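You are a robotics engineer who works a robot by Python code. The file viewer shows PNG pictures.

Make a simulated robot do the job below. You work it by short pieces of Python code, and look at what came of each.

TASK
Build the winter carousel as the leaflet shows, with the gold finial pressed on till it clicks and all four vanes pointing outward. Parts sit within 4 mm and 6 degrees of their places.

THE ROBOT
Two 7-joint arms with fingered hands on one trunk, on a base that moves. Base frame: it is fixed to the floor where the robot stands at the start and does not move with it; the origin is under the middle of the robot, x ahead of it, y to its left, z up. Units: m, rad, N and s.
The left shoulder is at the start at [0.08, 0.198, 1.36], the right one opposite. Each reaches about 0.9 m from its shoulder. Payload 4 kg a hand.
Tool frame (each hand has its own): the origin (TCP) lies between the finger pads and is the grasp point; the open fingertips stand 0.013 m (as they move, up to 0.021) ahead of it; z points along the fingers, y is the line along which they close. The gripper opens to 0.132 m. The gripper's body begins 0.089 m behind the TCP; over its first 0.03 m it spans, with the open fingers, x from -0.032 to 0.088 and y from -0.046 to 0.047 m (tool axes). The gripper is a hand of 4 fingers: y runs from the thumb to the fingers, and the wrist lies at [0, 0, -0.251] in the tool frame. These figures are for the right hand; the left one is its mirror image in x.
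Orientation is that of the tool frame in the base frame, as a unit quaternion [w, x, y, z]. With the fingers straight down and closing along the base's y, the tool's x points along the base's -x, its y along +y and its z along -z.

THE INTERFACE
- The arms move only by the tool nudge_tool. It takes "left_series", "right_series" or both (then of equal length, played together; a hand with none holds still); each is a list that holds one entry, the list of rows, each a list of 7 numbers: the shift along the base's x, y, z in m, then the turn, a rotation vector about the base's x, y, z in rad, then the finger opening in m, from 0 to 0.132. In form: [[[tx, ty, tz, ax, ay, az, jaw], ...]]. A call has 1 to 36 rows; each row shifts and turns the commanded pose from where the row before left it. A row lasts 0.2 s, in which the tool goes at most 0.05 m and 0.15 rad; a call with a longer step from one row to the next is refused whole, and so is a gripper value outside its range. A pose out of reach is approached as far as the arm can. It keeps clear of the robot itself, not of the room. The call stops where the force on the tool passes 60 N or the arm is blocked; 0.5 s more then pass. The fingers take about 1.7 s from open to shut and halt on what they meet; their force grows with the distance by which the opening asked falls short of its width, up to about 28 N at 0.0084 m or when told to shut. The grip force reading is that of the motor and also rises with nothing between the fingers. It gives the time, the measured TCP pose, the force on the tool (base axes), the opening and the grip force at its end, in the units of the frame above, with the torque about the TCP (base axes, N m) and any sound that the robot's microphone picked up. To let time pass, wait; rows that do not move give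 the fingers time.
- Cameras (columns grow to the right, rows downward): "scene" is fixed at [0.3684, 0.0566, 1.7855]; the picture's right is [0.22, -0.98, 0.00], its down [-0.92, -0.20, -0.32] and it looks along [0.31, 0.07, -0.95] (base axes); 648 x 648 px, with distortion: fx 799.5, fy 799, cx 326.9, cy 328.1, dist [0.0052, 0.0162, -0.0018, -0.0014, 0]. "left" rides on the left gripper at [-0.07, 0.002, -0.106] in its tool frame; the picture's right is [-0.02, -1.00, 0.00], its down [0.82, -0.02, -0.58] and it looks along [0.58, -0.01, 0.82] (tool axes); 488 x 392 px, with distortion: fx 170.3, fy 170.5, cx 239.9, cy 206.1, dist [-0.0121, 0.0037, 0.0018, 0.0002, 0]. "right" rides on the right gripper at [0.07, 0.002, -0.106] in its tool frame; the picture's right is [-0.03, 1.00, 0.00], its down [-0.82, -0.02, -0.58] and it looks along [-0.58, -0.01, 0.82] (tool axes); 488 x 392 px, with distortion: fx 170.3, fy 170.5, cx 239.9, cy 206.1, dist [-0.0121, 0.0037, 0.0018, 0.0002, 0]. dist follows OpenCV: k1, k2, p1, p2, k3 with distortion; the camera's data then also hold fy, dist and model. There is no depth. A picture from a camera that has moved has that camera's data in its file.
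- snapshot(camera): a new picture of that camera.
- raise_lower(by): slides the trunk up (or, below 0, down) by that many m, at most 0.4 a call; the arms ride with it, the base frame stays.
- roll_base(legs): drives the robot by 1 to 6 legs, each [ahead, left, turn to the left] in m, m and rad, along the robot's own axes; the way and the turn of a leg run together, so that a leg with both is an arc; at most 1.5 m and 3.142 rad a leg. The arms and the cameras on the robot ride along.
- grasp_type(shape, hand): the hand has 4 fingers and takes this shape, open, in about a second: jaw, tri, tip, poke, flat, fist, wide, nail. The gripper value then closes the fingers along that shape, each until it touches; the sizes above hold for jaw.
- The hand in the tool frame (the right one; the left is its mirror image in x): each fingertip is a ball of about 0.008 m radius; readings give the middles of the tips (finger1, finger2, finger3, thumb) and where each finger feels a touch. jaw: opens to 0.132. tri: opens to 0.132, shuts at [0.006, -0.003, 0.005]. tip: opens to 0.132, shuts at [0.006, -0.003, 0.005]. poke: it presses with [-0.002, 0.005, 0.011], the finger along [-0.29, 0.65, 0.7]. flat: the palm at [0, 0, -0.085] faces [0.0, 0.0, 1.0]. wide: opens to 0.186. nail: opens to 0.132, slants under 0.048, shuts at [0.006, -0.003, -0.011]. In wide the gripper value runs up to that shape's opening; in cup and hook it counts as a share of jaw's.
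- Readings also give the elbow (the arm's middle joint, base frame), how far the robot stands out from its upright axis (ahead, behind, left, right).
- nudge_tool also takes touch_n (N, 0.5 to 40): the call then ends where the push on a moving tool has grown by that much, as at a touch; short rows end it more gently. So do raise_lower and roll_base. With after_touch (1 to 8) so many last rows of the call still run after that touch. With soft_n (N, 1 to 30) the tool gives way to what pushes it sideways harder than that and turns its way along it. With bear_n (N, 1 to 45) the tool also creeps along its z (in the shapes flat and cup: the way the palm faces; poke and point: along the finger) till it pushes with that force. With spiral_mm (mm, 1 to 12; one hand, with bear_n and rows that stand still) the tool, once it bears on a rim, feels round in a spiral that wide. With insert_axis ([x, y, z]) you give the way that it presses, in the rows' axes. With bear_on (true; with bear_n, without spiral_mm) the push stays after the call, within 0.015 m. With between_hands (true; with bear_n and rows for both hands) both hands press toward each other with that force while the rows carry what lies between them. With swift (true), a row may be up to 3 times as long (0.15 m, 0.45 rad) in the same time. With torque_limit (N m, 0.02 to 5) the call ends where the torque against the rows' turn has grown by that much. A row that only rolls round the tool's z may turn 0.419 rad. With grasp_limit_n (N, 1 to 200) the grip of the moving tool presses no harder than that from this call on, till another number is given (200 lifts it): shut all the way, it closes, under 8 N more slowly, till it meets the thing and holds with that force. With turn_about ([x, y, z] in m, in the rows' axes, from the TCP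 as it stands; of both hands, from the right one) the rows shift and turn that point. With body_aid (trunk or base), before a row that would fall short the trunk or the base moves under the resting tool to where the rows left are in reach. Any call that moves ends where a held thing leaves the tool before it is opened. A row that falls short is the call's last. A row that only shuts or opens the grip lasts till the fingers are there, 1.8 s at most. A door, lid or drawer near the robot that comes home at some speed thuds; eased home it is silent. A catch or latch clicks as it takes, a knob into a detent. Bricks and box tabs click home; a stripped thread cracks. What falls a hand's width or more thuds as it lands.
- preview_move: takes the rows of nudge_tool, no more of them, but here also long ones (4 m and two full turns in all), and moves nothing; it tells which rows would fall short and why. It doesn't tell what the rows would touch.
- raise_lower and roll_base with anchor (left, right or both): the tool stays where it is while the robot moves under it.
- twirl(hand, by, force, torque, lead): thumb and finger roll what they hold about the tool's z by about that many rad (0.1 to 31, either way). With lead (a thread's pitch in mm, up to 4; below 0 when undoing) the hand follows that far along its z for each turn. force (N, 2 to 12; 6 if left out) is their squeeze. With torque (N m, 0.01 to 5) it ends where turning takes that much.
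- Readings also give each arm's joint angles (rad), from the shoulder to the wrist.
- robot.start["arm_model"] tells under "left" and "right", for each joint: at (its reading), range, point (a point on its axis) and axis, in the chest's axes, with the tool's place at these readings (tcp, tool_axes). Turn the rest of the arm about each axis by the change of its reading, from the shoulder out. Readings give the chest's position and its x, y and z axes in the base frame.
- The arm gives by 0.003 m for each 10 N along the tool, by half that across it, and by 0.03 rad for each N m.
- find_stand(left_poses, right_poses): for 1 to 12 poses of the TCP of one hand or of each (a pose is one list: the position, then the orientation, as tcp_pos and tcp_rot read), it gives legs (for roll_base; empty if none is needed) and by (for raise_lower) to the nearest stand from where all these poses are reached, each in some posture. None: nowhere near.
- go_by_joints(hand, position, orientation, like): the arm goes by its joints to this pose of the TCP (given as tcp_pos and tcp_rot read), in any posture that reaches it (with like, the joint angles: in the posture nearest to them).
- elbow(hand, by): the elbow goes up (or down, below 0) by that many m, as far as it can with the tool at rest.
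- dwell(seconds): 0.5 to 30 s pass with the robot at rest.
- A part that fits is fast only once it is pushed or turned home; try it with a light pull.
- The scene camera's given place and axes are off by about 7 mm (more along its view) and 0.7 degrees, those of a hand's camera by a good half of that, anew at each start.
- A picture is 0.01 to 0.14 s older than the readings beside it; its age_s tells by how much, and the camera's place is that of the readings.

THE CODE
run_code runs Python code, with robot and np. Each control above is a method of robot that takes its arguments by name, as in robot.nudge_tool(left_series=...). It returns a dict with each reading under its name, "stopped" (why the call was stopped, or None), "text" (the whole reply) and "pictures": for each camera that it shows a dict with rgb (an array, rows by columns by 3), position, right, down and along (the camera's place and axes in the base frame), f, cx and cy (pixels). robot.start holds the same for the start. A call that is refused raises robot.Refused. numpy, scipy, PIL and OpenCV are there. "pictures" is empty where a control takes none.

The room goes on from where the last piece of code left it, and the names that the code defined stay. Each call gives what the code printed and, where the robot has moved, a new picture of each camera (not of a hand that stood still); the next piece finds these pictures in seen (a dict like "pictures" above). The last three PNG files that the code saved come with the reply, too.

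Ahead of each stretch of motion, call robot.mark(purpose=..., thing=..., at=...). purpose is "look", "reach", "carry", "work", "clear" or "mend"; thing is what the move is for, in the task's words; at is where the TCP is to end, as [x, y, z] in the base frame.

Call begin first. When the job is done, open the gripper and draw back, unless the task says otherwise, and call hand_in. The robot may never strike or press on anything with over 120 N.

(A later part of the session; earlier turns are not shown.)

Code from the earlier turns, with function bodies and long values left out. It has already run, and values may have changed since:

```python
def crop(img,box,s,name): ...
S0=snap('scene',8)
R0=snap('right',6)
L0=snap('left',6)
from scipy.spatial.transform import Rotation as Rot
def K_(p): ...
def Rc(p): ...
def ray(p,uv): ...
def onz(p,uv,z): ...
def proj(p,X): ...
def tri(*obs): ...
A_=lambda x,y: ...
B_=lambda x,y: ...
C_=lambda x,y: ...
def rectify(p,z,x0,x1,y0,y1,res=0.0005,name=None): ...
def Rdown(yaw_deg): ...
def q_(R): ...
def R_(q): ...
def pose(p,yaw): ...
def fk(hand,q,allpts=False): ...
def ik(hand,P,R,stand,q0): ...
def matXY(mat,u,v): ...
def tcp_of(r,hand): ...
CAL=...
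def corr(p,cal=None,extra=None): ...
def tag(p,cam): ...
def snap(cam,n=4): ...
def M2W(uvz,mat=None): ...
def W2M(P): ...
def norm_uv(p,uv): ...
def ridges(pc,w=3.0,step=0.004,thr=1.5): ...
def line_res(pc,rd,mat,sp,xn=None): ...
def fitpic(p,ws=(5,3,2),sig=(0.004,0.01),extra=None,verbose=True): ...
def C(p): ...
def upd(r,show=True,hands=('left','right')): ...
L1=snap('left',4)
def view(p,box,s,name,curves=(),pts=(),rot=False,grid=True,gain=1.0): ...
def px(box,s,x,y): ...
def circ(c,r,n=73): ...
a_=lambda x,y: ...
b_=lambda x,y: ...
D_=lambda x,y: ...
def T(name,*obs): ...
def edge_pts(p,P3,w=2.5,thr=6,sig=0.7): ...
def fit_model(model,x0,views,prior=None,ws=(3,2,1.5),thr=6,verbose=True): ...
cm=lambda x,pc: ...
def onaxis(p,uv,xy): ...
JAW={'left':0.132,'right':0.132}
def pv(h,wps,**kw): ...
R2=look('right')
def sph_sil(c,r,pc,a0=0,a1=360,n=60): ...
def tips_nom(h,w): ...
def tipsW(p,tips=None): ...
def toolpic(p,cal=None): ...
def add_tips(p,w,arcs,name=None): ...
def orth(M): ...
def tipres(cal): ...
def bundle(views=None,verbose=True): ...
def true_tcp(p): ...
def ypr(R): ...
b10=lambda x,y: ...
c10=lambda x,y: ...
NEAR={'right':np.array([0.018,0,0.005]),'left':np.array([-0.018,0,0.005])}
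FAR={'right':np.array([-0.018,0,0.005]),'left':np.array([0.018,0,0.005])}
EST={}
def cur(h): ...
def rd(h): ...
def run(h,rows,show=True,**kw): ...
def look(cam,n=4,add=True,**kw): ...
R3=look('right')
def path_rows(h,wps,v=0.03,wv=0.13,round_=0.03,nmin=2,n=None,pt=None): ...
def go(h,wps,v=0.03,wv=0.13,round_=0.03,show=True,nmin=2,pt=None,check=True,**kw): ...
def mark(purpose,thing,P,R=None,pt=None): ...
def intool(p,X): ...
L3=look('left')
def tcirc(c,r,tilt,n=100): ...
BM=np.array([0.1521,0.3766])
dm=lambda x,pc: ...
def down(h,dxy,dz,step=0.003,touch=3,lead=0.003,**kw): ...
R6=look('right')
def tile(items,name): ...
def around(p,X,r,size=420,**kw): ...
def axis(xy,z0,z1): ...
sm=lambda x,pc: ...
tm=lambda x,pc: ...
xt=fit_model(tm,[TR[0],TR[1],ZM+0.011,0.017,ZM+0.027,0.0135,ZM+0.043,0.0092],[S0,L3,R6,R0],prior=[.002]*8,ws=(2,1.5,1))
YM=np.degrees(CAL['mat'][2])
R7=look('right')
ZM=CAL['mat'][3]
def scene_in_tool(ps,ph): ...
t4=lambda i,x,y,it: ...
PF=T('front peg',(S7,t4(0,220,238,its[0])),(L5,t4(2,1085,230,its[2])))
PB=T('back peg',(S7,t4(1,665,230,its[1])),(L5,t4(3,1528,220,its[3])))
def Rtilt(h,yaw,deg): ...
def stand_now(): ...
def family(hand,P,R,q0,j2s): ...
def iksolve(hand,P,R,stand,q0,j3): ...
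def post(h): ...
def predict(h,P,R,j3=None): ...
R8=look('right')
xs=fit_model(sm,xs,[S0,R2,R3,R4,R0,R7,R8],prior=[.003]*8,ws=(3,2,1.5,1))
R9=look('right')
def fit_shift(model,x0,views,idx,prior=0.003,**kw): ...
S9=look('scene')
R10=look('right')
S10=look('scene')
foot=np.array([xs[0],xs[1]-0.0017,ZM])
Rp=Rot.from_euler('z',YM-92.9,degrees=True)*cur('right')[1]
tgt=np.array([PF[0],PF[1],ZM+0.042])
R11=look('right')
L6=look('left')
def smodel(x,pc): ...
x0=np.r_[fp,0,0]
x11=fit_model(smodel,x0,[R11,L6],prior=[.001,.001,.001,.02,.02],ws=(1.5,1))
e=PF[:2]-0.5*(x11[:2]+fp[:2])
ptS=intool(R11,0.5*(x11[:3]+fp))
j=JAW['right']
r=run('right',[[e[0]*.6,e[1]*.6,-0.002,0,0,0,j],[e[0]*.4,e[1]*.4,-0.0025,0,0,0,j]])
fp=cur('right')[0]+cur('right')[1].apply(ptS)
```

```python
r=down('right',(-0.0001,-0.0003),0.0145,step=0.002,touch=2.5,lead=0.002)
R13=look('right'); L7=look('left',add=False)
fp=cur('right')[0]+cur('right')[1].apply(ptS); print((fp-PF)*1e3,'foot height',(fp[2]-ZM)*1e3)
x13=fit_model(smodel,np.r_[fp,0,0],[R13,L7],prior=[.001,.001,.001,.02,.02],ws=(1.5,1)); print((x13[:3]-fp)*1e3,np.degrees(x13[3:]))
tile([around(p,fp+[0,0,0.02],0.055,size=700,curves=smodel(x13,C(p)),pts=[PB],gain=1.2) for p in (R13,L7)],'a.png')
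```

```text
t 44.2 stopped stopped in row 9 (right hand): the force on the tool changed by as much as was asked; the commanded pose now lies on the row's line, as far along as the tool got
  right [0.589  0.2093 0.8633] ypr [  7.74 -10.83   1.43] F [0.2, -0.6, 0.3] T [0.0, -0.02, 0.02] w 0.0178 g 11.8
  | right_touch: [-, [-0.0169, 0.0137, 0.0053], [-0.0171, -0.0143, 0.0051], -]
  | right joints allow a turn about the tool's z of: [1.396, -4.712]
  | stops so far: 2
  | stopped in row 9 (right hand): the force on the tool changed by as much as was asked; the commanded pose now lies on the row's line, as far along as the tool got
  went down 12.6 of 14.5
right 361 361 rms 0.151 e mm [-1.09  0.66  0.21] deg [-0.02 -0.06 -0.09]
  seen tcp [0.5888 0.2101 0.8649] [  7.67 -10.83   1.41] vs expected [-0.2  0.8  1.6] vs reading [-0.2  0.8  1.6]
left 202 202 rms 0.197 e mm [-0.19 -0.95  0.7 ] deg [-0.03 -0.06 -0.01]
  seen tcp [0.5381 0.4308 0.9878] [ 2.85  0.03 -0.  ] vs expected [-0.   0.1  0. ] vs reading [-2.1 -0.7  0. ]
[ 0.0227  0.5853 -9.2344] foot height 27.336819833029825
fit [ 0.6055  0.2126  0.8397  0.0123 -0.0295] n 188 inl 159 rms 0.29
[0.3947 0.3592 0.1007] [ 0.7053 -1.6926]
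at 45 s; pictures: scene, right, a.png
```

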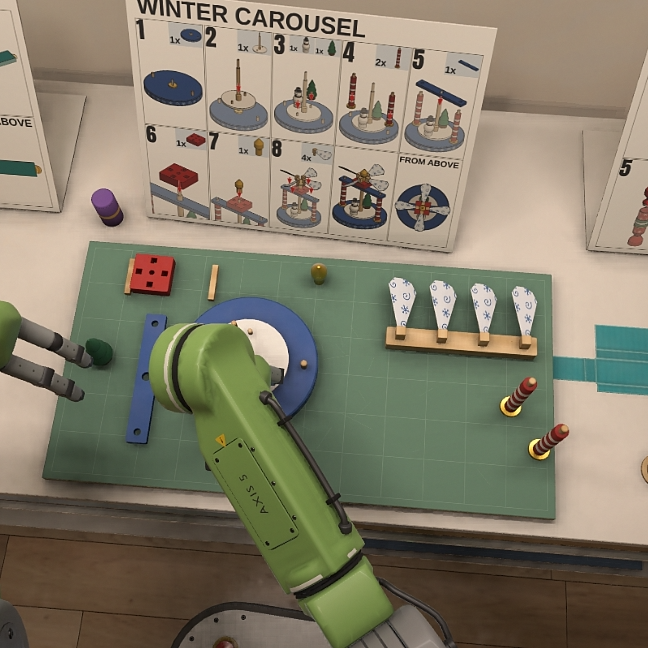

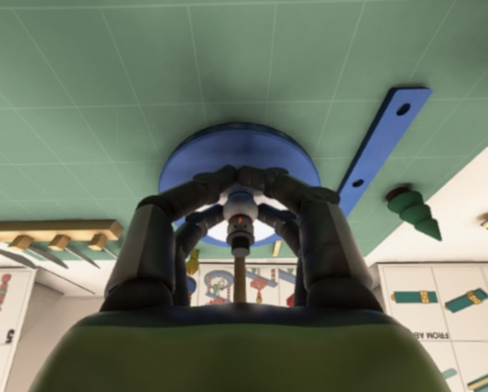

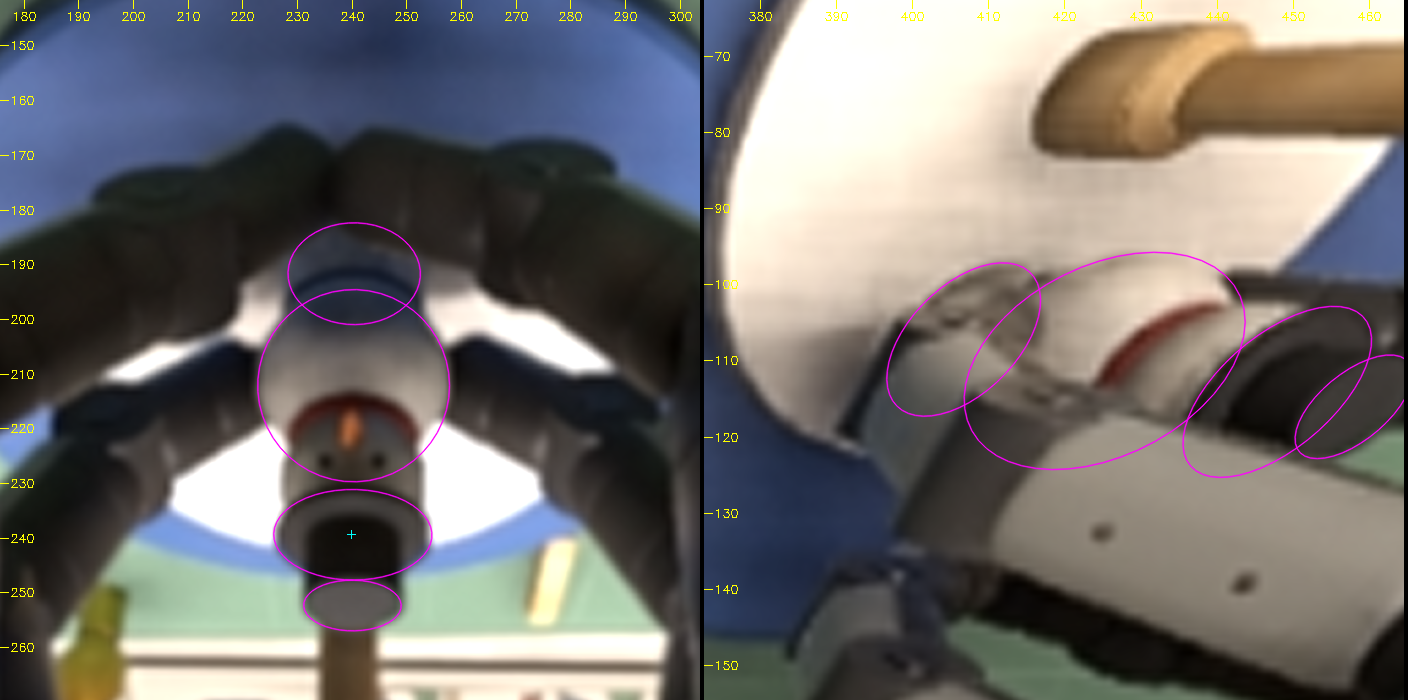

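```python
def go2(L,Rr,show=True,delay=(0,0),**kw):
    """L, Rr: dicts of arguments for path_rows"""
    rows={h:path_rows(h,**a) for h,a in (('left',L),('right',Rr))}
    for h,dl in zip(('left','right'),delay): rows[h]=[[0,0,0,0,0,0,JAW[h]]]*dl+rows[h]
    n=max(len(v) for v in rows.values())
    for (h,a),dl in zip((('left',L),('right',Rr)),delay):
        if len(rows[h])<n: rows[h]=[[0,0,0,0,0,0,JAW[h]]]*dl+path_rows(h,n=n-dl,**a)
    t=robot.preview_move(left_series=[rows['left']],right_series=[rows['right']])['text']
    if not t.startswith('every row is in reach'): raise RuntimeError(t)
    st={h:cur(h) for h in rows}
    r=robot.nudge_tool(left_series=[rows['left']],right_series=[rows['right']],**kw); upd(r,show)
    for h in rows:
        JAW[h]=rows[h][-1][6]; P,R=st[h]
        for w in rows[h]: P=P+w[:3]; R=Rot.from_rotvec(w[3:6])*R
        if r['stopped']: EST.pop(h,None)
        else: EST[h]=(P,R)
    return r
bundle(verbose=False); ZM=CAL['mat'][3]; YM=np.degrees(CAL['mat'][2]); BASE=M2W([*BM,0.0215]); print(CAL['mat'])
EST['right']=true_tcp(R13); EST['left']=true_tcp(L6)
xt=fit_model(tm,xt,[S0,L3,L6,R6,R0,R11,R13],prior=[.002]*8,ws=(2,1.5,1)); print(W2M(xt[:3]),xt[4]-ZM,xt[6]-ZM)
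pm=lambda x,pc:[circ([x[0],x[1],x[2]],x[3],50),circ([x[0],x[1],x[4]],x[5],40),circ([x[0],x[1],x[6]],x[7],30)]
g=M2W([0.125,0.0445,0]); xp1=fit_model(pm,[g[0],g[1],ZM+0.003,0.0135,ZM+0.105,0.0092,ZM+0.115,0.0042],[S0,R2,R7,R3],prior=[.003]*8,ws=(2.5,1.5,1)); print(W2M(xp1[:3]),xp1[4]-ZM,xp1[6]-ZM)
g=M2W([0.0738,0.010,0]); xp2=fit_model(pm,[g[0],g[1],*xp1[2:]],[S0,R2,R7],prior=[.003]*8,ws=(2.5,1.5,1)); print(W2M(xp2[:3]),xp2[4]-ZM,xp2[6]-ZM)
tile([around(p,[xp1[0],xp1[1],ZM+0.075],0.06,size=560,curves=pm(xp1,C(p))+pm(xp2,C(p))) for p in (S0,R2,R7)],'a.png')
P,R=cur('right'); Q=P+R.apply(NEAR['right'])
Rq=Rdown(50); hovP=np.array([xp1[0],xp1[1],ZM+0.135])
Rt_=Rtilt('left',YM,11); hovT=np.array([xt[0],xt[1],ZM+0.08])
predict('right',hovP-Rq.apply(NEAR['right']),Rq); predict('left',hovT-Rt_.apply(FAR['left']),Rt_)
mark('clear','snowman',P-R.apply([0,0,0.06]))
r=run('right',[[0,0,0,0,0,0,0.044]],show=False)
mark('reach','tree and first striped post',hovT,Rt_,FAR['left'])
r=go2(dict(wps=[(hovT,Rt_,0.046)],pt=FAR['left']),dict(wps=[(Q-R.apply([0,0,0.075]),R,0.044),(Q+[-0.02,-0.10,0.095],Rtilt('right',20,6),0.04),(hovP+[0,0,0.015],Rq,0.034),(hovP,Rq,0.034)],pt=NEAR['right'],round_=0.02),delay=(4,0))
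post('right'); post('left')
L8=look('left'); R14=look('right'); S14=look('scene')
```

```text
[ 0.5351 -0.1772  0.125   0.8126]
fit [0.6127 0.4004 0.8252 0.016  0.8422 0.0131 0.8583 0.0089] n 613 inl 541 rms 0.29
[0.149  0.5634 0.0126] 0.02960580794996659 0.04569995317978126
fit [ 0.6522 -0.1167  0.8176  0.0126  0.9175  0.0079  0.9297  0.0038] n 362 inl 337 rms 0.25
[0.1237 0.0454 0.005 ] 0.104866577375343 0.11709600879603566
fit [ 0.6058 -0.1576  0.8176  0.0127  0.9174  0.0079  0.9295  0.0038] n 281 inl 259 rms 0.26
[0.0725 0.0107 0.005 ] 0.10474013221307277 0.11689446888411881
  predicted [ 0.05  0.04  0.73  1.29  1.84  2.86 -0.6 ] err 0.0 upper-arm end [ 0.085 -0.198 -0.168]
  predicted [ 0.2   0.07  1.37  0.03  0.67 -2.06  2.14] err 0.0 upper-arm end [ 0.091  0.199 -0.167]
t 50.2 stopped None
  left [0.6323 0.4017 0.8936] ypr [ 7.14 10.84 -1.26] F [-0.8, 0.0, -0.2] T [-0.01, 0.01, 0.01] w 0.0462 g 0.2
  right [ 0.6641 -0.1016  0.9511] ypr [49.54  0.1  -0.05] F [-0.3, -0.1, 0.1] T [0.02, 0.0, -0.03] w 0.0339 g 0.1
  | left joints allow a turn about the tool's z of: [5.585, -0.698]
  | right joints allow a turn about the tool's z of: [3.491, -2.967]
  | stops so far: 2
  q [ 0.044 -0.199  1.302  0.775  2.236  2.395 -0.197] upper-arm end [ 0.046 -0.197 -0.165]
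  q [ 0.197  0.058  1.038  0.592  0.88  -2.391  2.346] upper-arm end [ 0.088  0.199 -0.167]
left 212 212 rms 0.205 e mm [-0.95  0.61  0.08] deg [ 0.03 -0.03  0.12]
  seen tcp [0.6306 0.4024 0.8941] [ 7.23 10.79 -1.42] vs expected [-0.5 -0.3  0. ] vs reading [-1.7  0.7  0.5]
right 488 487 rms 0.147 e mm [ 0.11 -0.15 -0.05] deg [ 0.04 -0.07  0.  ]
  seen tcp [ 0.6651 -0.1013  0.9518] [49.56  0.04 -0.09] vs expected [ 1.3  1.6 -0.8] vs reading [1.  0.3 0.7]
at 50 s; pictures: scene, right, left, a.png
```

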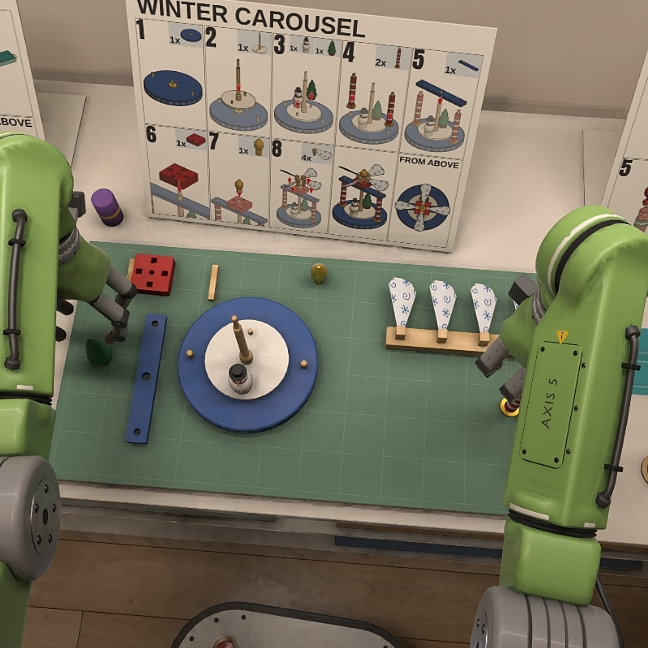

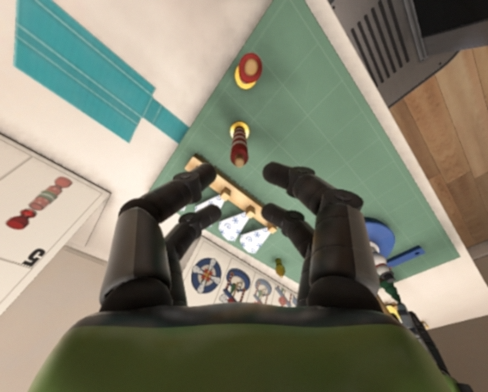

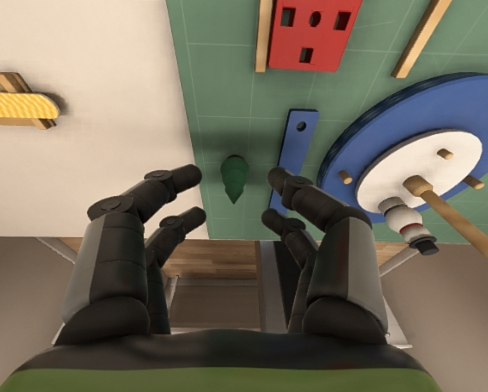

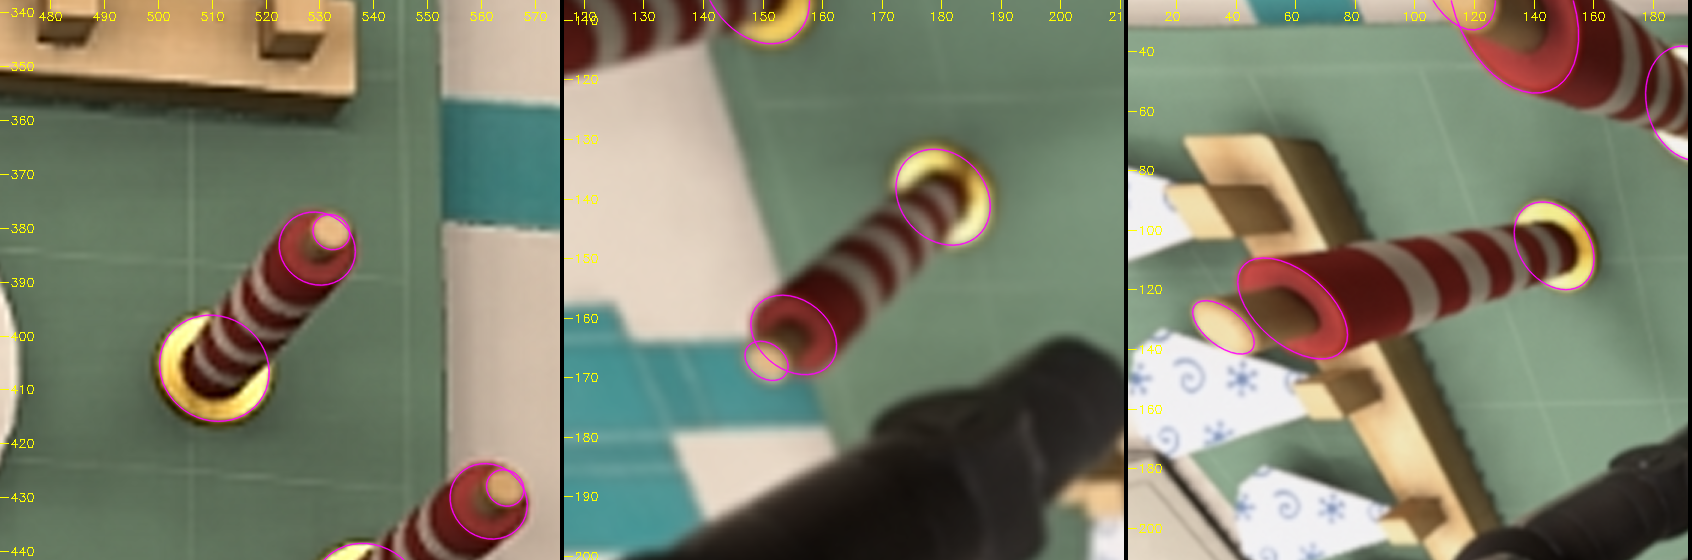

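```python
add_tips(L8,0.046,{0:(-100,80),1:(-100,80),2:(100,280),3:(100,280)})
bundle(verbose=1); ZM=CAL['mat'][3]; YM=np.degrees(CAL['mat'][2]); BASE=M2W([*BM,0.0215])
EST['right']=true_tcp(R14); EST['left']=true_tcp(L8)
xt=fit_model(tm,xt,[S0,L3,L6,L8,R6,R0,R11,R13],prior=[.002]*8,ws=(2,1.5,1)); print(W2M(xt[:3]),xt[4]-ZM,xt[6]-ZM)
gt=np.array([xt[0],xt[1],ZM+0.024])
mark('reach','tree',gt,Rt_,FAR['left'])
r=go('left',[(gt,Rt_,0.040)],pt=FAR['left'],v=0.02)
L9=look('left')
print('tree in tool',intool(L9,gt))
tile([around(L9,gt,0.05,size=800,curves=tm(xt,C(L9)),gain=1.6)],'a.png')
```

```text
0 [-0.74 -0.34] 7.81
1 [0.13 0.03] 8.07
2 [-0.06 -0.06] 7.84
3 [-0.9  -0.71] 7.79
mat [ 0.5351 -0.1772  0.1251  0.8126] 7.17 sd [0.0003 0.0003 0.0008 0.0003] sp [49.9655 49.9791]
scene [-0.09  6.36 -0.48] [1.22 0.22 0.71] sd [0.56 0.75 0.54]
left [ 4.13 -0.91  0.27] [ 0.05  0.42 -0.15] sd [0.23 0.23 0.34]
right [-0.23  1.55 -5.77] [-0.42  0.1  -0.03] sd [0.19 0.19 0.3 ]
fit [0.6127 0.4005 0.8251 0.0161 0.8421 0.0131 0.8583 0.0089] n 675 inl 588 rms 0.29
[0.149  0.5635 0.0125] 0.029528682869613077 0.04569273186941891
t 51.6 stopped None
  left [0.6309 0.4026 0.8384] ypr [ 7.16 10.96 -1.38] F [0.0, 0.8, 0.5] T [-0.01, 0.0, 0.03] w 0.0398 g 0.1
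  | left joints allow a turn about the tool's z of: [5.411, -0.873]
  | stops so far: 2
left 116 116 rms 0.18 e mm [0.2  0.36 0.02] deg [-0.01  0.11  0.11]
  seen tcp [0.6307 0.4033 0.8394] [ 7.24 10.97 -1.39] vs expected [-0.4  0.4  1.4] vs reading [-0.2  0.7  1. ]
tree in tool [ 0.0174 -0.0005  0.0063]
at 52 s; pictures: scene, left, a.png
```

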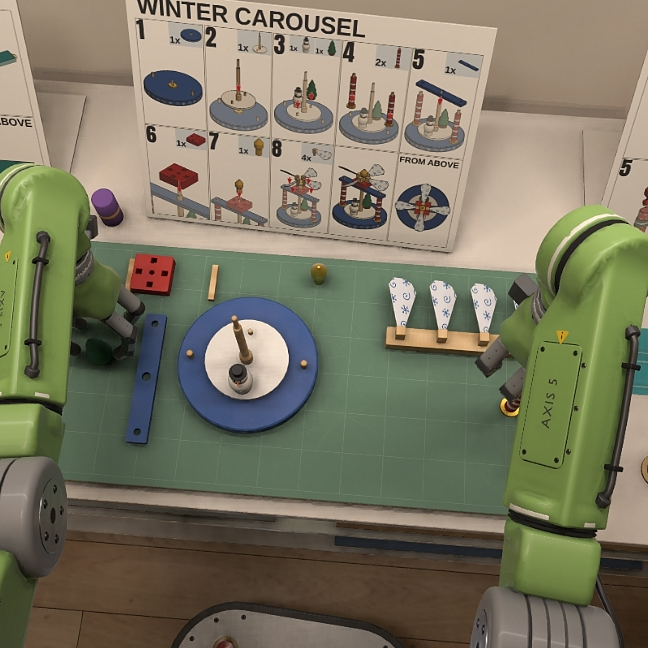

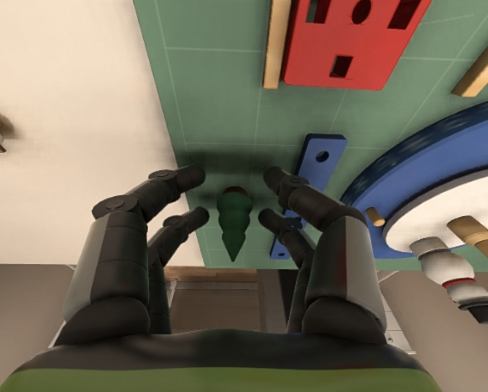

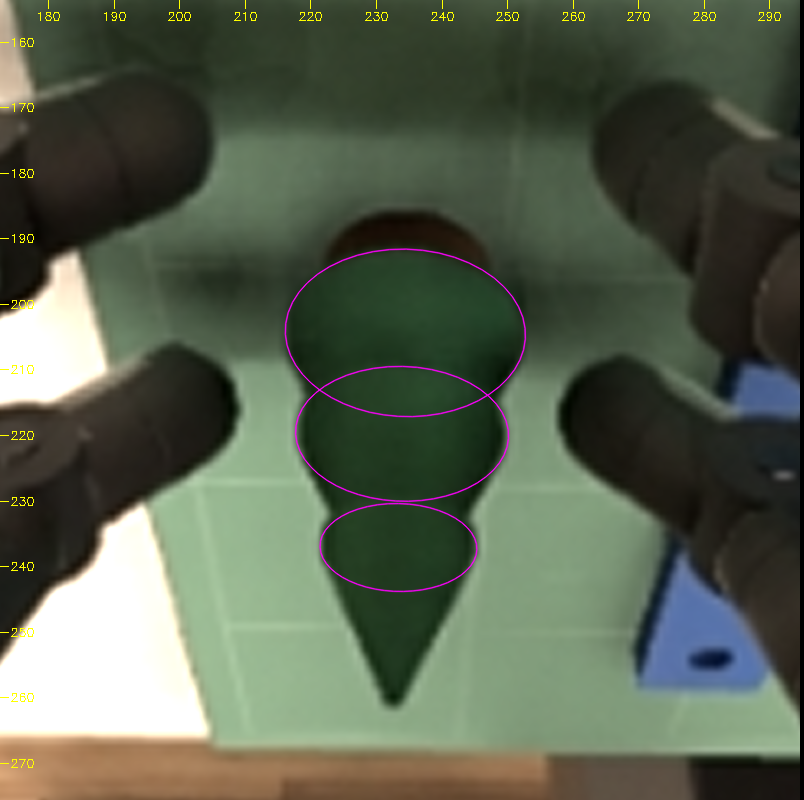

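```python
def close(h,target,pt,limit,w1=None,w=0.0):
    P,R=cur(h); d=np.array(target)-(P+R.apply(pt)); print('centring',(d*1e3).round(1))
    rows=[[*map(float,d),0,0,0,w1 if w1 is not None else JAW[h]-0.004],[0,0,0,0,0,0,w]]
    r=run(h,rows,grasp_limit_n=limit); print('  tips',r[h+'_fingertips']); return r
r=close('left',gt,FAR['left'],12,0.034)
L10=look('left'); S15=look('scene')
def tmodel(x,pc):
    Rt=Rot.from_rotvec([x[3],x[4],0]); o=np.array(x[:3]); f=lambda z:o+Rt.apply([0,0,z])
    return [tcirc(f(0.0125),0.0161,x[3:5],50),tcirc(f(0.0295),0.0131,x[3:5],50),tcirc(f(0.0457),0.0089,x[3:5],40),tcirc(o,0.012,x[3:5],50)]
ft=np.array([xt[0],xt[1],ZM])
for p in (L9,L10):
    x=fit_shift(tmodel,np.r_[ft,0,0],[p],[0,1],ws=(2,1.5,1),thr=4,verbose=False); print(((x[:3]-ft)*1e3).round(2))
tile([around(p,gt,0.05,size=700,curves=tmodel(np.r_[ft,0,0],C(p)),gain=1.6) for p in (L10,S15)],'a.png')
```

```text
centring [ 0.4 -0.4 -1.4]
t 54.0 stopped None
  left [0.6313 0.4011 0.837 ] ypr [ 7.28 10.96 -1.39] F [0.0, 0.3, -0.1] T [0.02, 0.03, -0.02] w 0.0053 g 12.4
  | left_touch: [-, [0.0175, 0.0134, 0.0075], [0.019, -0.0134, 0.0071], -]
  | left joints allow a turn about the tool's z of: [5.411, -0.873]
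  | stops so far: 2
  tips [[-0.0174, 0.006, 0.0035], [0.0182, 0.0179, 0.0048], [0.0177, -0.0172, 0.0047], [-0.0184, -0.0043, 0.0044]]
left 110 110 rms 0.169 e mm [ 0.13  0.06 -0.2 ] deg [-0.05  0.01 -0.01]
  seen tcp [0.631  0.4023 0.8376] [ 7.26 10.87 -1.45] vs expected [-0.2 -0.5 -0.5] vs reading [-0.3  1.2  0.6]
[-0.05  0.04  0.  ]
[ 0.85 -0.28  0.  ]
at 54 s; pictures: scene, left, a.png
```

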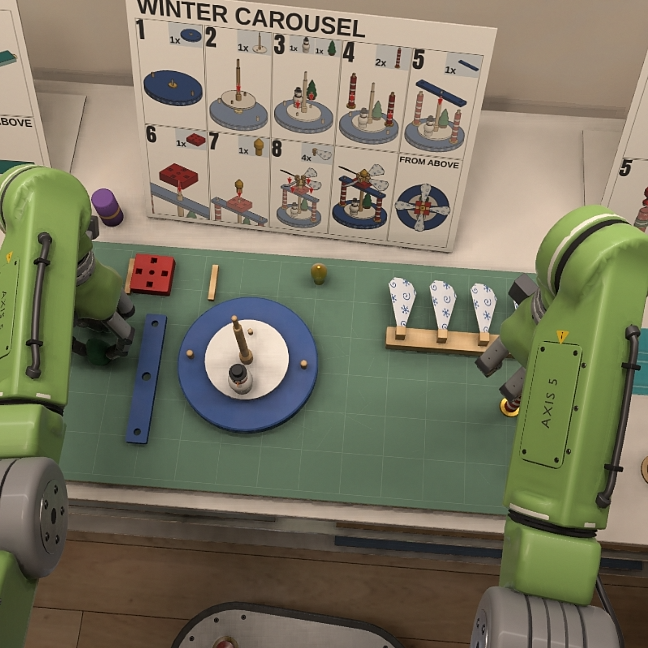

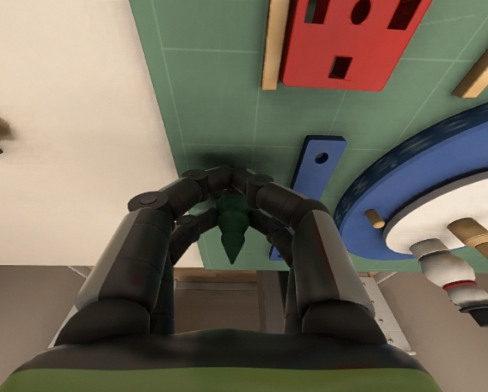

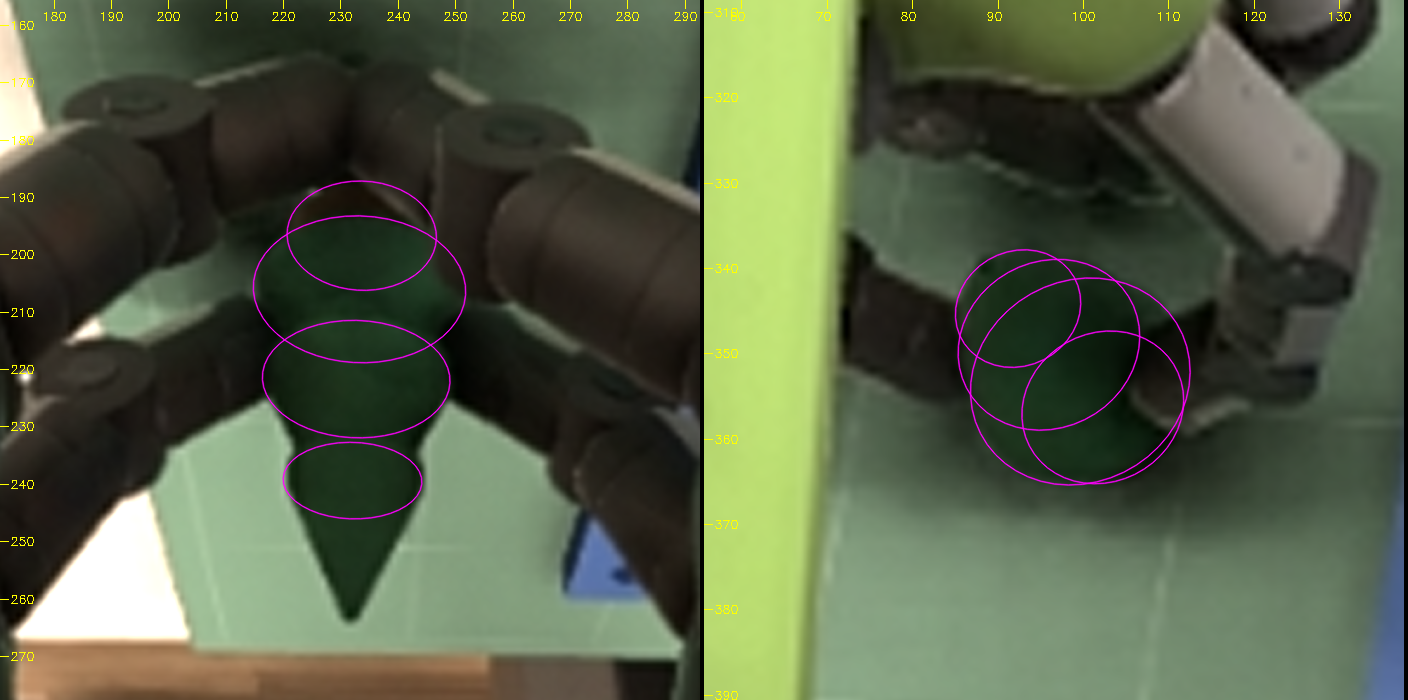

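```python
gm=lambda x,pc:[circ(x[:3],x[3],30)]
xg=fit_model(gm,[*M2W([0.1862,0.3763,0.0366]),0.0028],[S14,S15,L8,L7],prior=[.002,.002,.001,.0005],ws=(1.5,1)); print(W2M(xg[:3]))
PB=xg[:3].copy()
tile([around(p,PB,0.012,curves=gm(xg,None)) for p in (S15,L8,L7)],'b.png')
ptT=intool(L10,ft+[0.0002,-0.0001,0]); print(ptT)
R=cur('left')[1]; tgt=np.array([PB[0],PB[1],ZM+0.042])
mark('carry','tree onto the back peg',tgt,R,ptT)
r=go('left',[(ft+[0,0,0.05],R),(M2W([0.194,0.45,0.056]),R),(tgt+[0,0.004,0.012],R),(tgt,R)],pt=ptT,v=0.025,round_=0.025); post('left')
L11=look('left'); R15=look('right',add=False); S16=look('scene')
fp=cur('left')[0]+cur('left')[1].apply(ptT); print((fp-PB)*1e3)
tile([around(p,fp+[0,0,0.02],0.055,size=560,curves=tmodel(np.r_[fp,0,0],C(p)),pts=[PB],gain=1.4) for p in (L11,S16,R15)],'a.png')
```

```text
fit [0.6731 0.219  0.8498 0.0029] n 90 inl 75 rms 0.3
[0.1863 0.3759 0.0373]
[0.0131 0.0004 0.028 ]
t 57.1 stopped None
  left [0.6935 0.2202 0.8784] ypr [ 7.15 10.97 -1.26] F [0.2, -0.4, 0.1] T [-0.03, 0.02, -0.04] w 0.0054 g 12.2
  | left_touch: [-, [0.0183, 0.0129, 0.007], [0.0168, -0.0128, 0.0062], -]
  | left joints allow a turn about the tool's z of: [5.76, -0.524]
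  | stops so far: 2
  q [-0.169  0.365  0.827  0.363  0.799 -2.161  2.569] upper-arm end [ 0.138  0.187 -0.157]
left 488 487 rms 0.183 e mm [-0.7  -0.97  0.23] deg [-0.12  0.17 -0.07]
  seen tcp [0.6932 0.2211 0.8788] [ 7.16 10.98 -1.44] vs expected [ 2.   0.2 -0.7] vs reading [-0.3  0.9  0.4]
right 472 469 rms 0.13 e mm [ 0.3  -0.07  0.14] deg [ 0.02 -0.07  0.01]
  seen tcp [ 0.6653 -0.1016  0.952 ] [49.59  0.04 -0.06] vs expected [ 0.2 -0.3  0.2] vs reading [1.  0.3 0.9]
[1.9376 0.2387 4.0591]
at 57 s; pictures: scene, left, b.png, a.png
```

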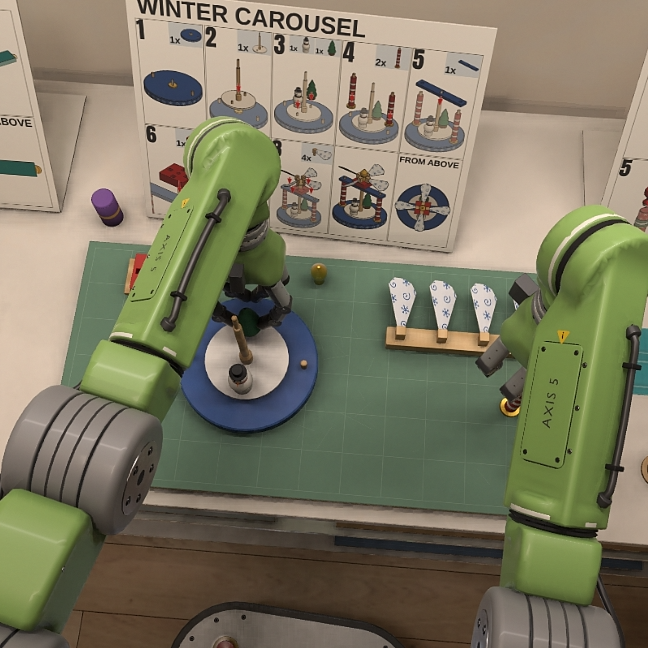

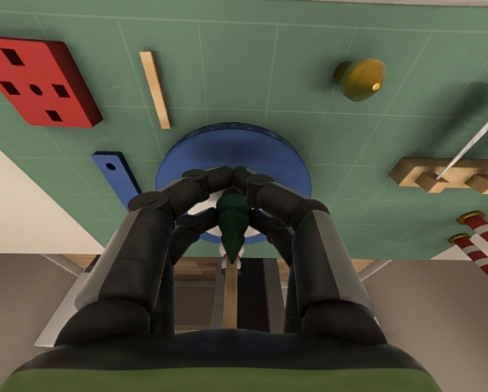

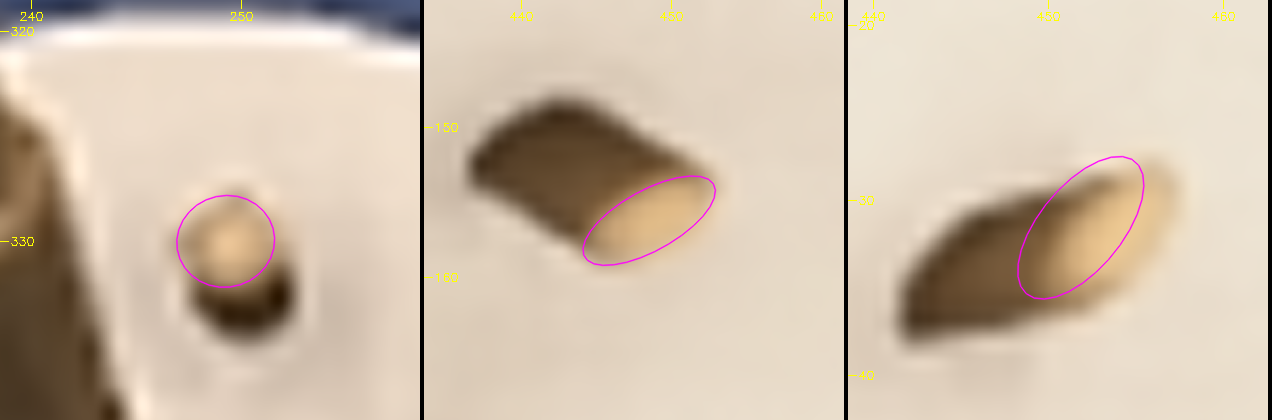

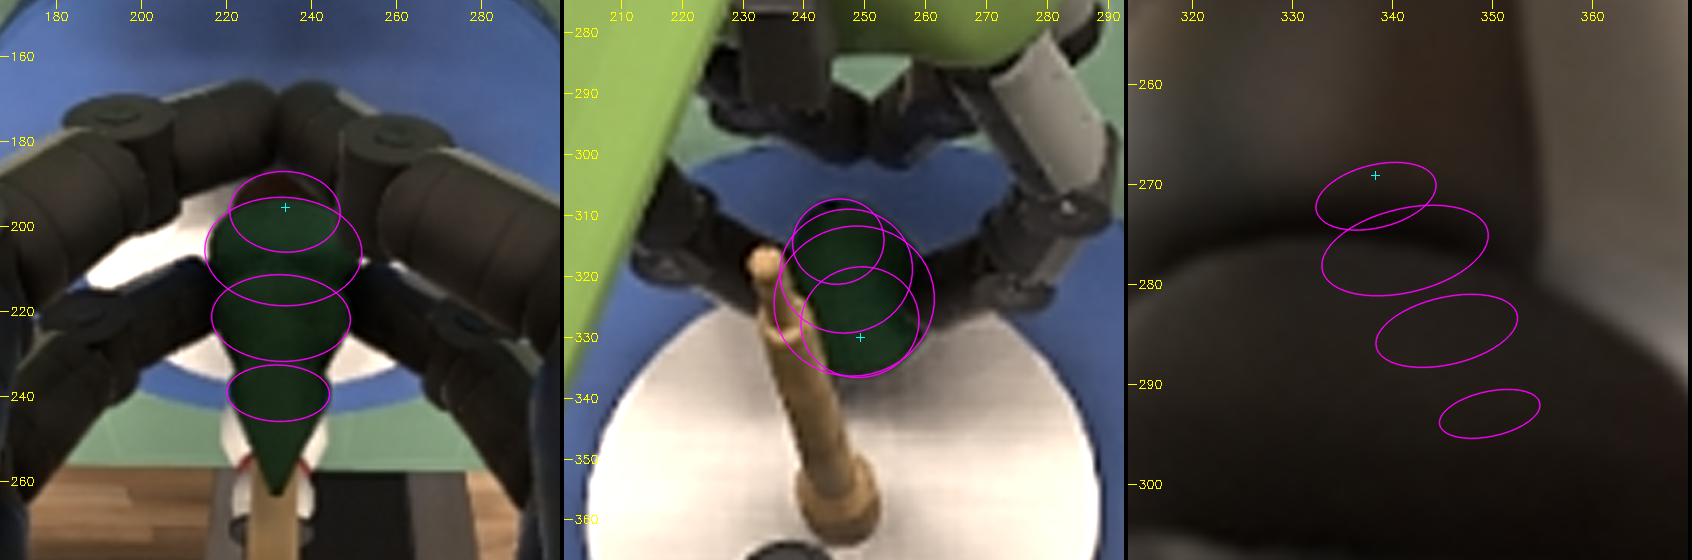

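```python
PB=M2W([0.1861,0.3758,0.037]); e=(PB-fp)[:2]; print(e)
mark('carry','tree onto the back peg',cur('left')[0]+[e[0],e[1],-0.0135])
r=down('left',e,0.016,step=0.002,touch=2.5,lead=0.002)
L12=look('left'); S17=look('scene')
fp=cur('left')[0]+cur('left')[1].apply(ptT); print((fp-PB)*1e3,'foot height',(fp[2]-ZM)*1e3)
tile([around(p,fp+[0,0,0.02],0.055,size=700,curves=tmodel(np.r_[fp,0,0],C(p)),pts=[PB],gain=1.4) for p in (L12,S17)],'a.png')
```

```text
[-0.0021 -0.0004]
t 59.1 stopped None
  left [0.6903 0.2198 0.8642] ypr [ 7.16 10.96 -1.38] F [1.2, -0.3, 2.2] T [0.01, 0.07, 0.0] w 0.0054 g 12.4
  | left_touch: [-, [0.0172, 0.0133, 0.0067], [0.0185, -0.0121, 0.0064], -]
  | left joints allow a turn about the tool's z of: [5.76, -0.524]
  | stops so far: 2
  went down 14.2 of 16.0
left 475 472 rms 0.186 e mm [1.81 0.84 1.41] deg [-0.1   0.02 -0.04]
  seen tcp [0.6907 0.22   0.8648] [ 7.19 10.93 -1.49] vs expected [-0.4 -0.7  1.9] vs reading [0.4 0.2 0.6]
[-0.3358 -0.7671 -9.7751] foot height 27.224856070977577
at 59 s; pictures: scene, left, a.png
```

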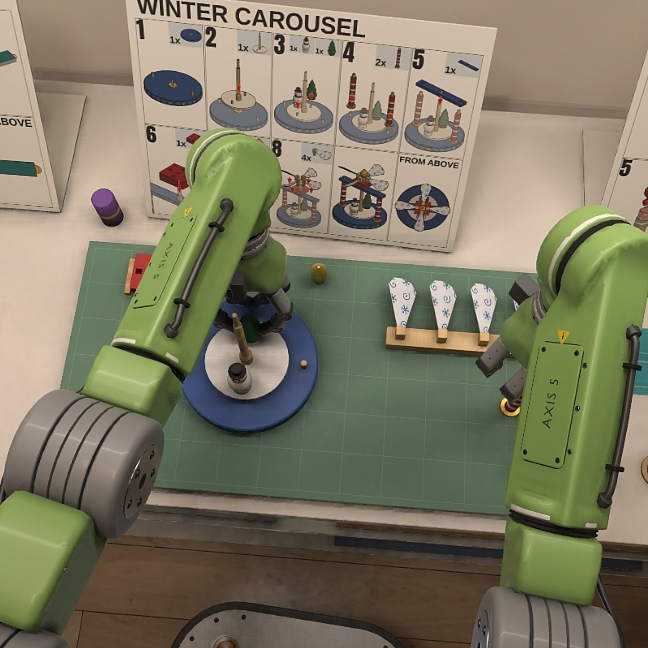

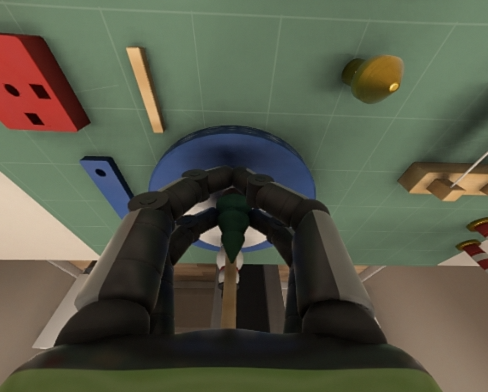

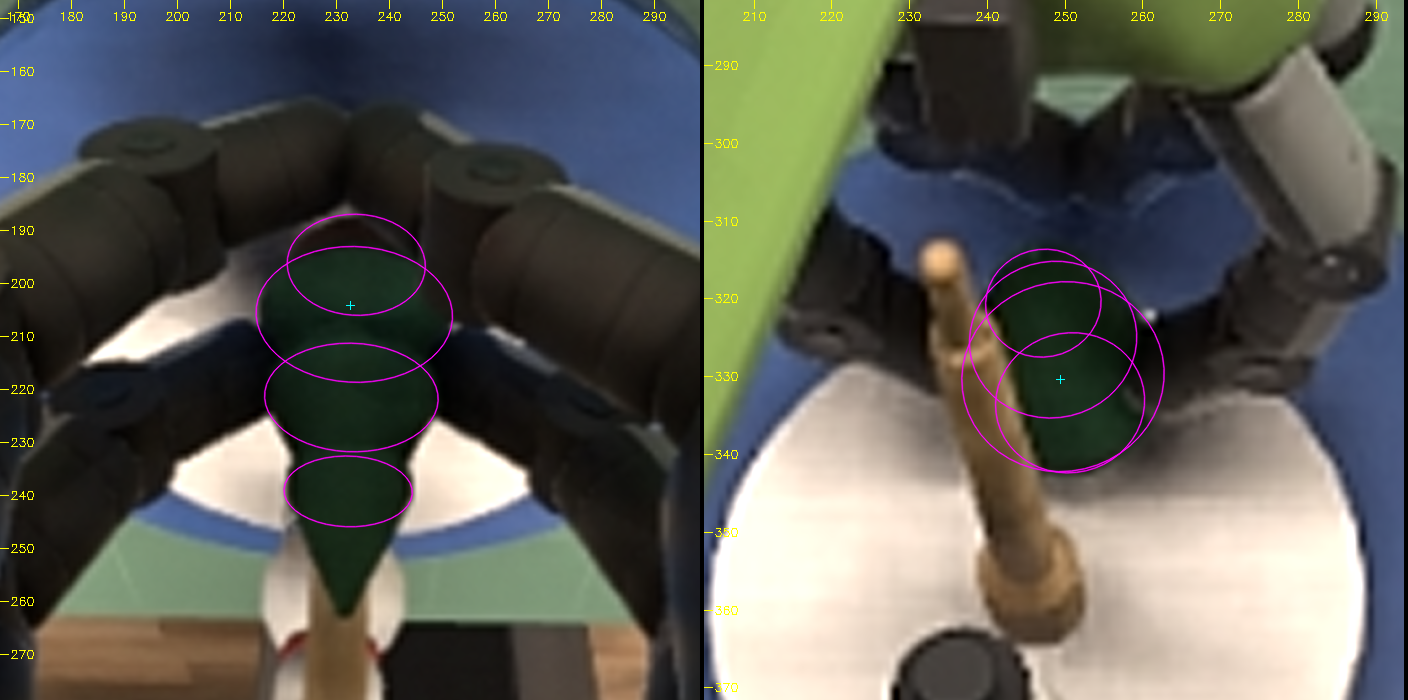

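```python
view(L9,(85,150,215,260),7,'a.png',gain=1.8); view(L10,(105,150,245,260),7,'b.png',gain=1.8)
def on_toolx(p,uv,x):
    o,d=ray(C(toolpic(p)),uv); return o+d*(x-o[0])/d[0]
for p,uvs in ((L9,[(162,175),(110,205)]),(L10,[(195,173.5),(146,199)]),(L1,[(110,178),(89,213)])):
    for uv in uvs: print([on_toolx(p,uv,x).round(4) for x in (-0.026,-0.028)])
bm=lambda x,pc:[circ([x[0]+k*x[3]*np.cos(x[2]),x[1]+k*x[3]*np.sin(x[2]),x[4]],r,30) for k,r in((-1,x[5]),(0,x[6]),(1,x[5]))]+[np.array([x[0],x[1],x[4]])+np.outer(np.linspace(-.08,.08,40),[np.cos(x[2]),np.sin(x[2]),0])+s*x[7]*np.array([-np.sin(x[2]),np.cos(x[2]),0]) for s in(-1,1)]
g=M2W([0.1254,0.5022,0.0083])
xbm=fit_model(bm,[g[0],g[1],CAL['mat'][2],0.071,g[2],0.0047,0.006,0.0125],[S0,L1,L6,L0,R11,R13],prior=[.002,.002,.02,.002,.002,.001,.001,.001],ws=(1.5,1)); print(W2M([xbm[0],xbm[1],xbm[4]]),np.degrees(xbm[2]))
```

```text
[array([-0.026 ,  0.0426, -0.0115]), array([-0.028 ,  0.0406, -0.0157])]
[array([-0.026 ,  0.054 , -0.0432]), array([-0.028 ,  0.0515, -0.046 ])]
[array([-0.026 ,  0.0236, -0.0082]), array([-0.028 ,  0.0225, -0.0126])]
[array([-0.026 ,  0.0404, -0.0378]), array([-0.028 ,  0.0385, -0.0408])]
[array([-0.026 ,  0.0701, -0.0169]), array([-0.028 ,  0.0669, -0.0209])]
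[array([-0.026 ,  0.059 , -0.0492]), array([-0.028 ,  0.0562, -0.0517])]
fit [0.5966 0.3364 0.1245 0.0709 0.8205 0.0043 0.0055 0.013 ] n 804 inl 773 rms 0.23
[0.1251 0.5019 0.0079] 7.135868842572695
at 59 s; pictures: a.png, b.png
```

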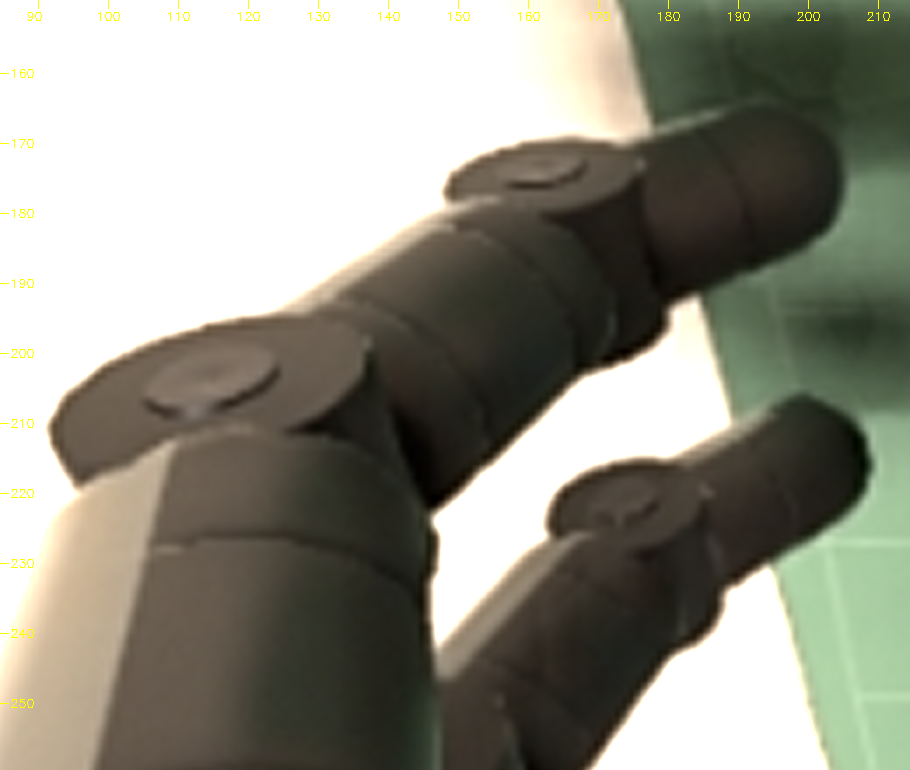

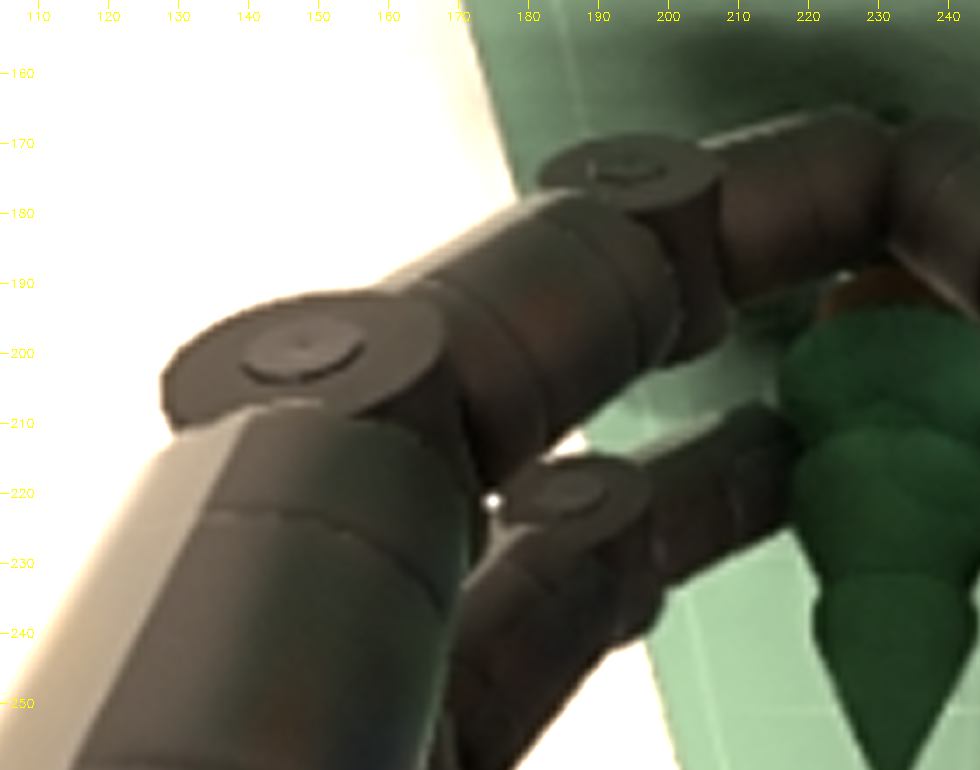

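```python
P,R=cur('left'); Q=P+R.apply(FAR['left'])
mark('clear','tree',P-R.apply([0,0,0.06]))
r=run('left',[[0,0,0,0,0,0,0.044]],show=False)
Rk=Rdown(20); park=np.array([0.545,0.49,0.945])
xp1=fit_shift(pm,xp1,[S0,R2,R7,R14,R15],[0,1],ws=(1.5,1)); print(W2M(xp1[:3]))
gp=np.array([xp1[0],xp1[1],ZM+0.082])
predict('left',park-Rk.apply(FAR['left']),Rk)
mark('reach','first striped post',gp,Rq,NEAR['right'])
r=go2(dict(wps=[(Q-R.apply([0,0,0.062]),R,0.044),(M2W([0.20,0.52,0.125]),Rtilt('left',12,5),0.04),(park,Rk,0.036)],pt=FAR['left'],round_=0.025),dict(wps=[(gp,Rq,0.028)],pt=NEAR['right'],v=0.015))
post('left');post('right')
R16=look('right'); L13=look('left'); S18=look('scene')
print('post in tool',intool(R16,gp))
x=fit_shift(pm,xp1,[R16],[0,1],ws=(1.5,1)); print((x-xp1)[:2]*1e3)
tile([around(R16,gp-[0,0,0.02],0.06,size=700,curves=pm(xp1,None)),around(S18,BASE,0.09,size=700)],'a.png')
```

```text
fit [ 0.6522 -0.1167] n 500 inl 462 rms 0.27
[0.1237 0.0455 0.0051]
  predicted [ 0.48 -0.12  0.88  1.3   1.3  -2.86  2.68] err 0.0 upper-arm end [ 0.061  0.188 -0.166]
t 63.6 stopped None
  left [0.5611 0.4979 0.9466] ypr [20.15  0.04  0.23] F [-0.1, 1.1, 0.5] T [-0.04, 0.01, 0.0] w 0.0364 g 0.1
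  right [ 0.6637 -0.1043  0.8985] ypr [50.16  0.1  -0.05] F [0.5, 0.4, 0.1] T [0.0, 0.02, -0.01] w 0.0289 g 0.0
  | left joints allow a turn about the tool's z of: [5.585, -0.873]
  | right joints allow a turn about the tool's z of: [3.316, -3.142]
  | stops so far: 2
  q [ 0.48  -0.372  1.44   0.777  0.862 -2.337  2.258] upper-arm end [ 0.025  0.169 -0.156]
  q [ 0.051 -0.185  1.166  0.782  2.365  2.199 -0.082] upper-arm end [ 0.048 -0.196 -0.165]
right 458 458 rms 0.123 e mm [-0.08 -0.24  1.05] deg [-0.09 -0.03  0.01]
  seen tcp [ 0.6644 -0.1039  0.8998] [50.05  0.09 -0.08] vs expected [ 0.7 -1.   0.2] vs reading [0.7 0.4 1.3]
left 251 251 rms 0.15 e mm [ 0.47 -0.68  1.07] deg [ 0.11  0.05 -0.01]
  seen tcp [0.5605 0.4965 0.9485] [20.1   0.27  0.24] vs expected [-1.4  0.4 -1.5] vs reading [-0.6 -1.4  1.9]
post in tool [0.0176 0.0012 0.0053]
fit [ 0.6521 -0.1168] n 86 inl 83 rms 0.24
[-0.0811 -0.1194]
at 64 s; pictures: scene, right, left, a.png
```

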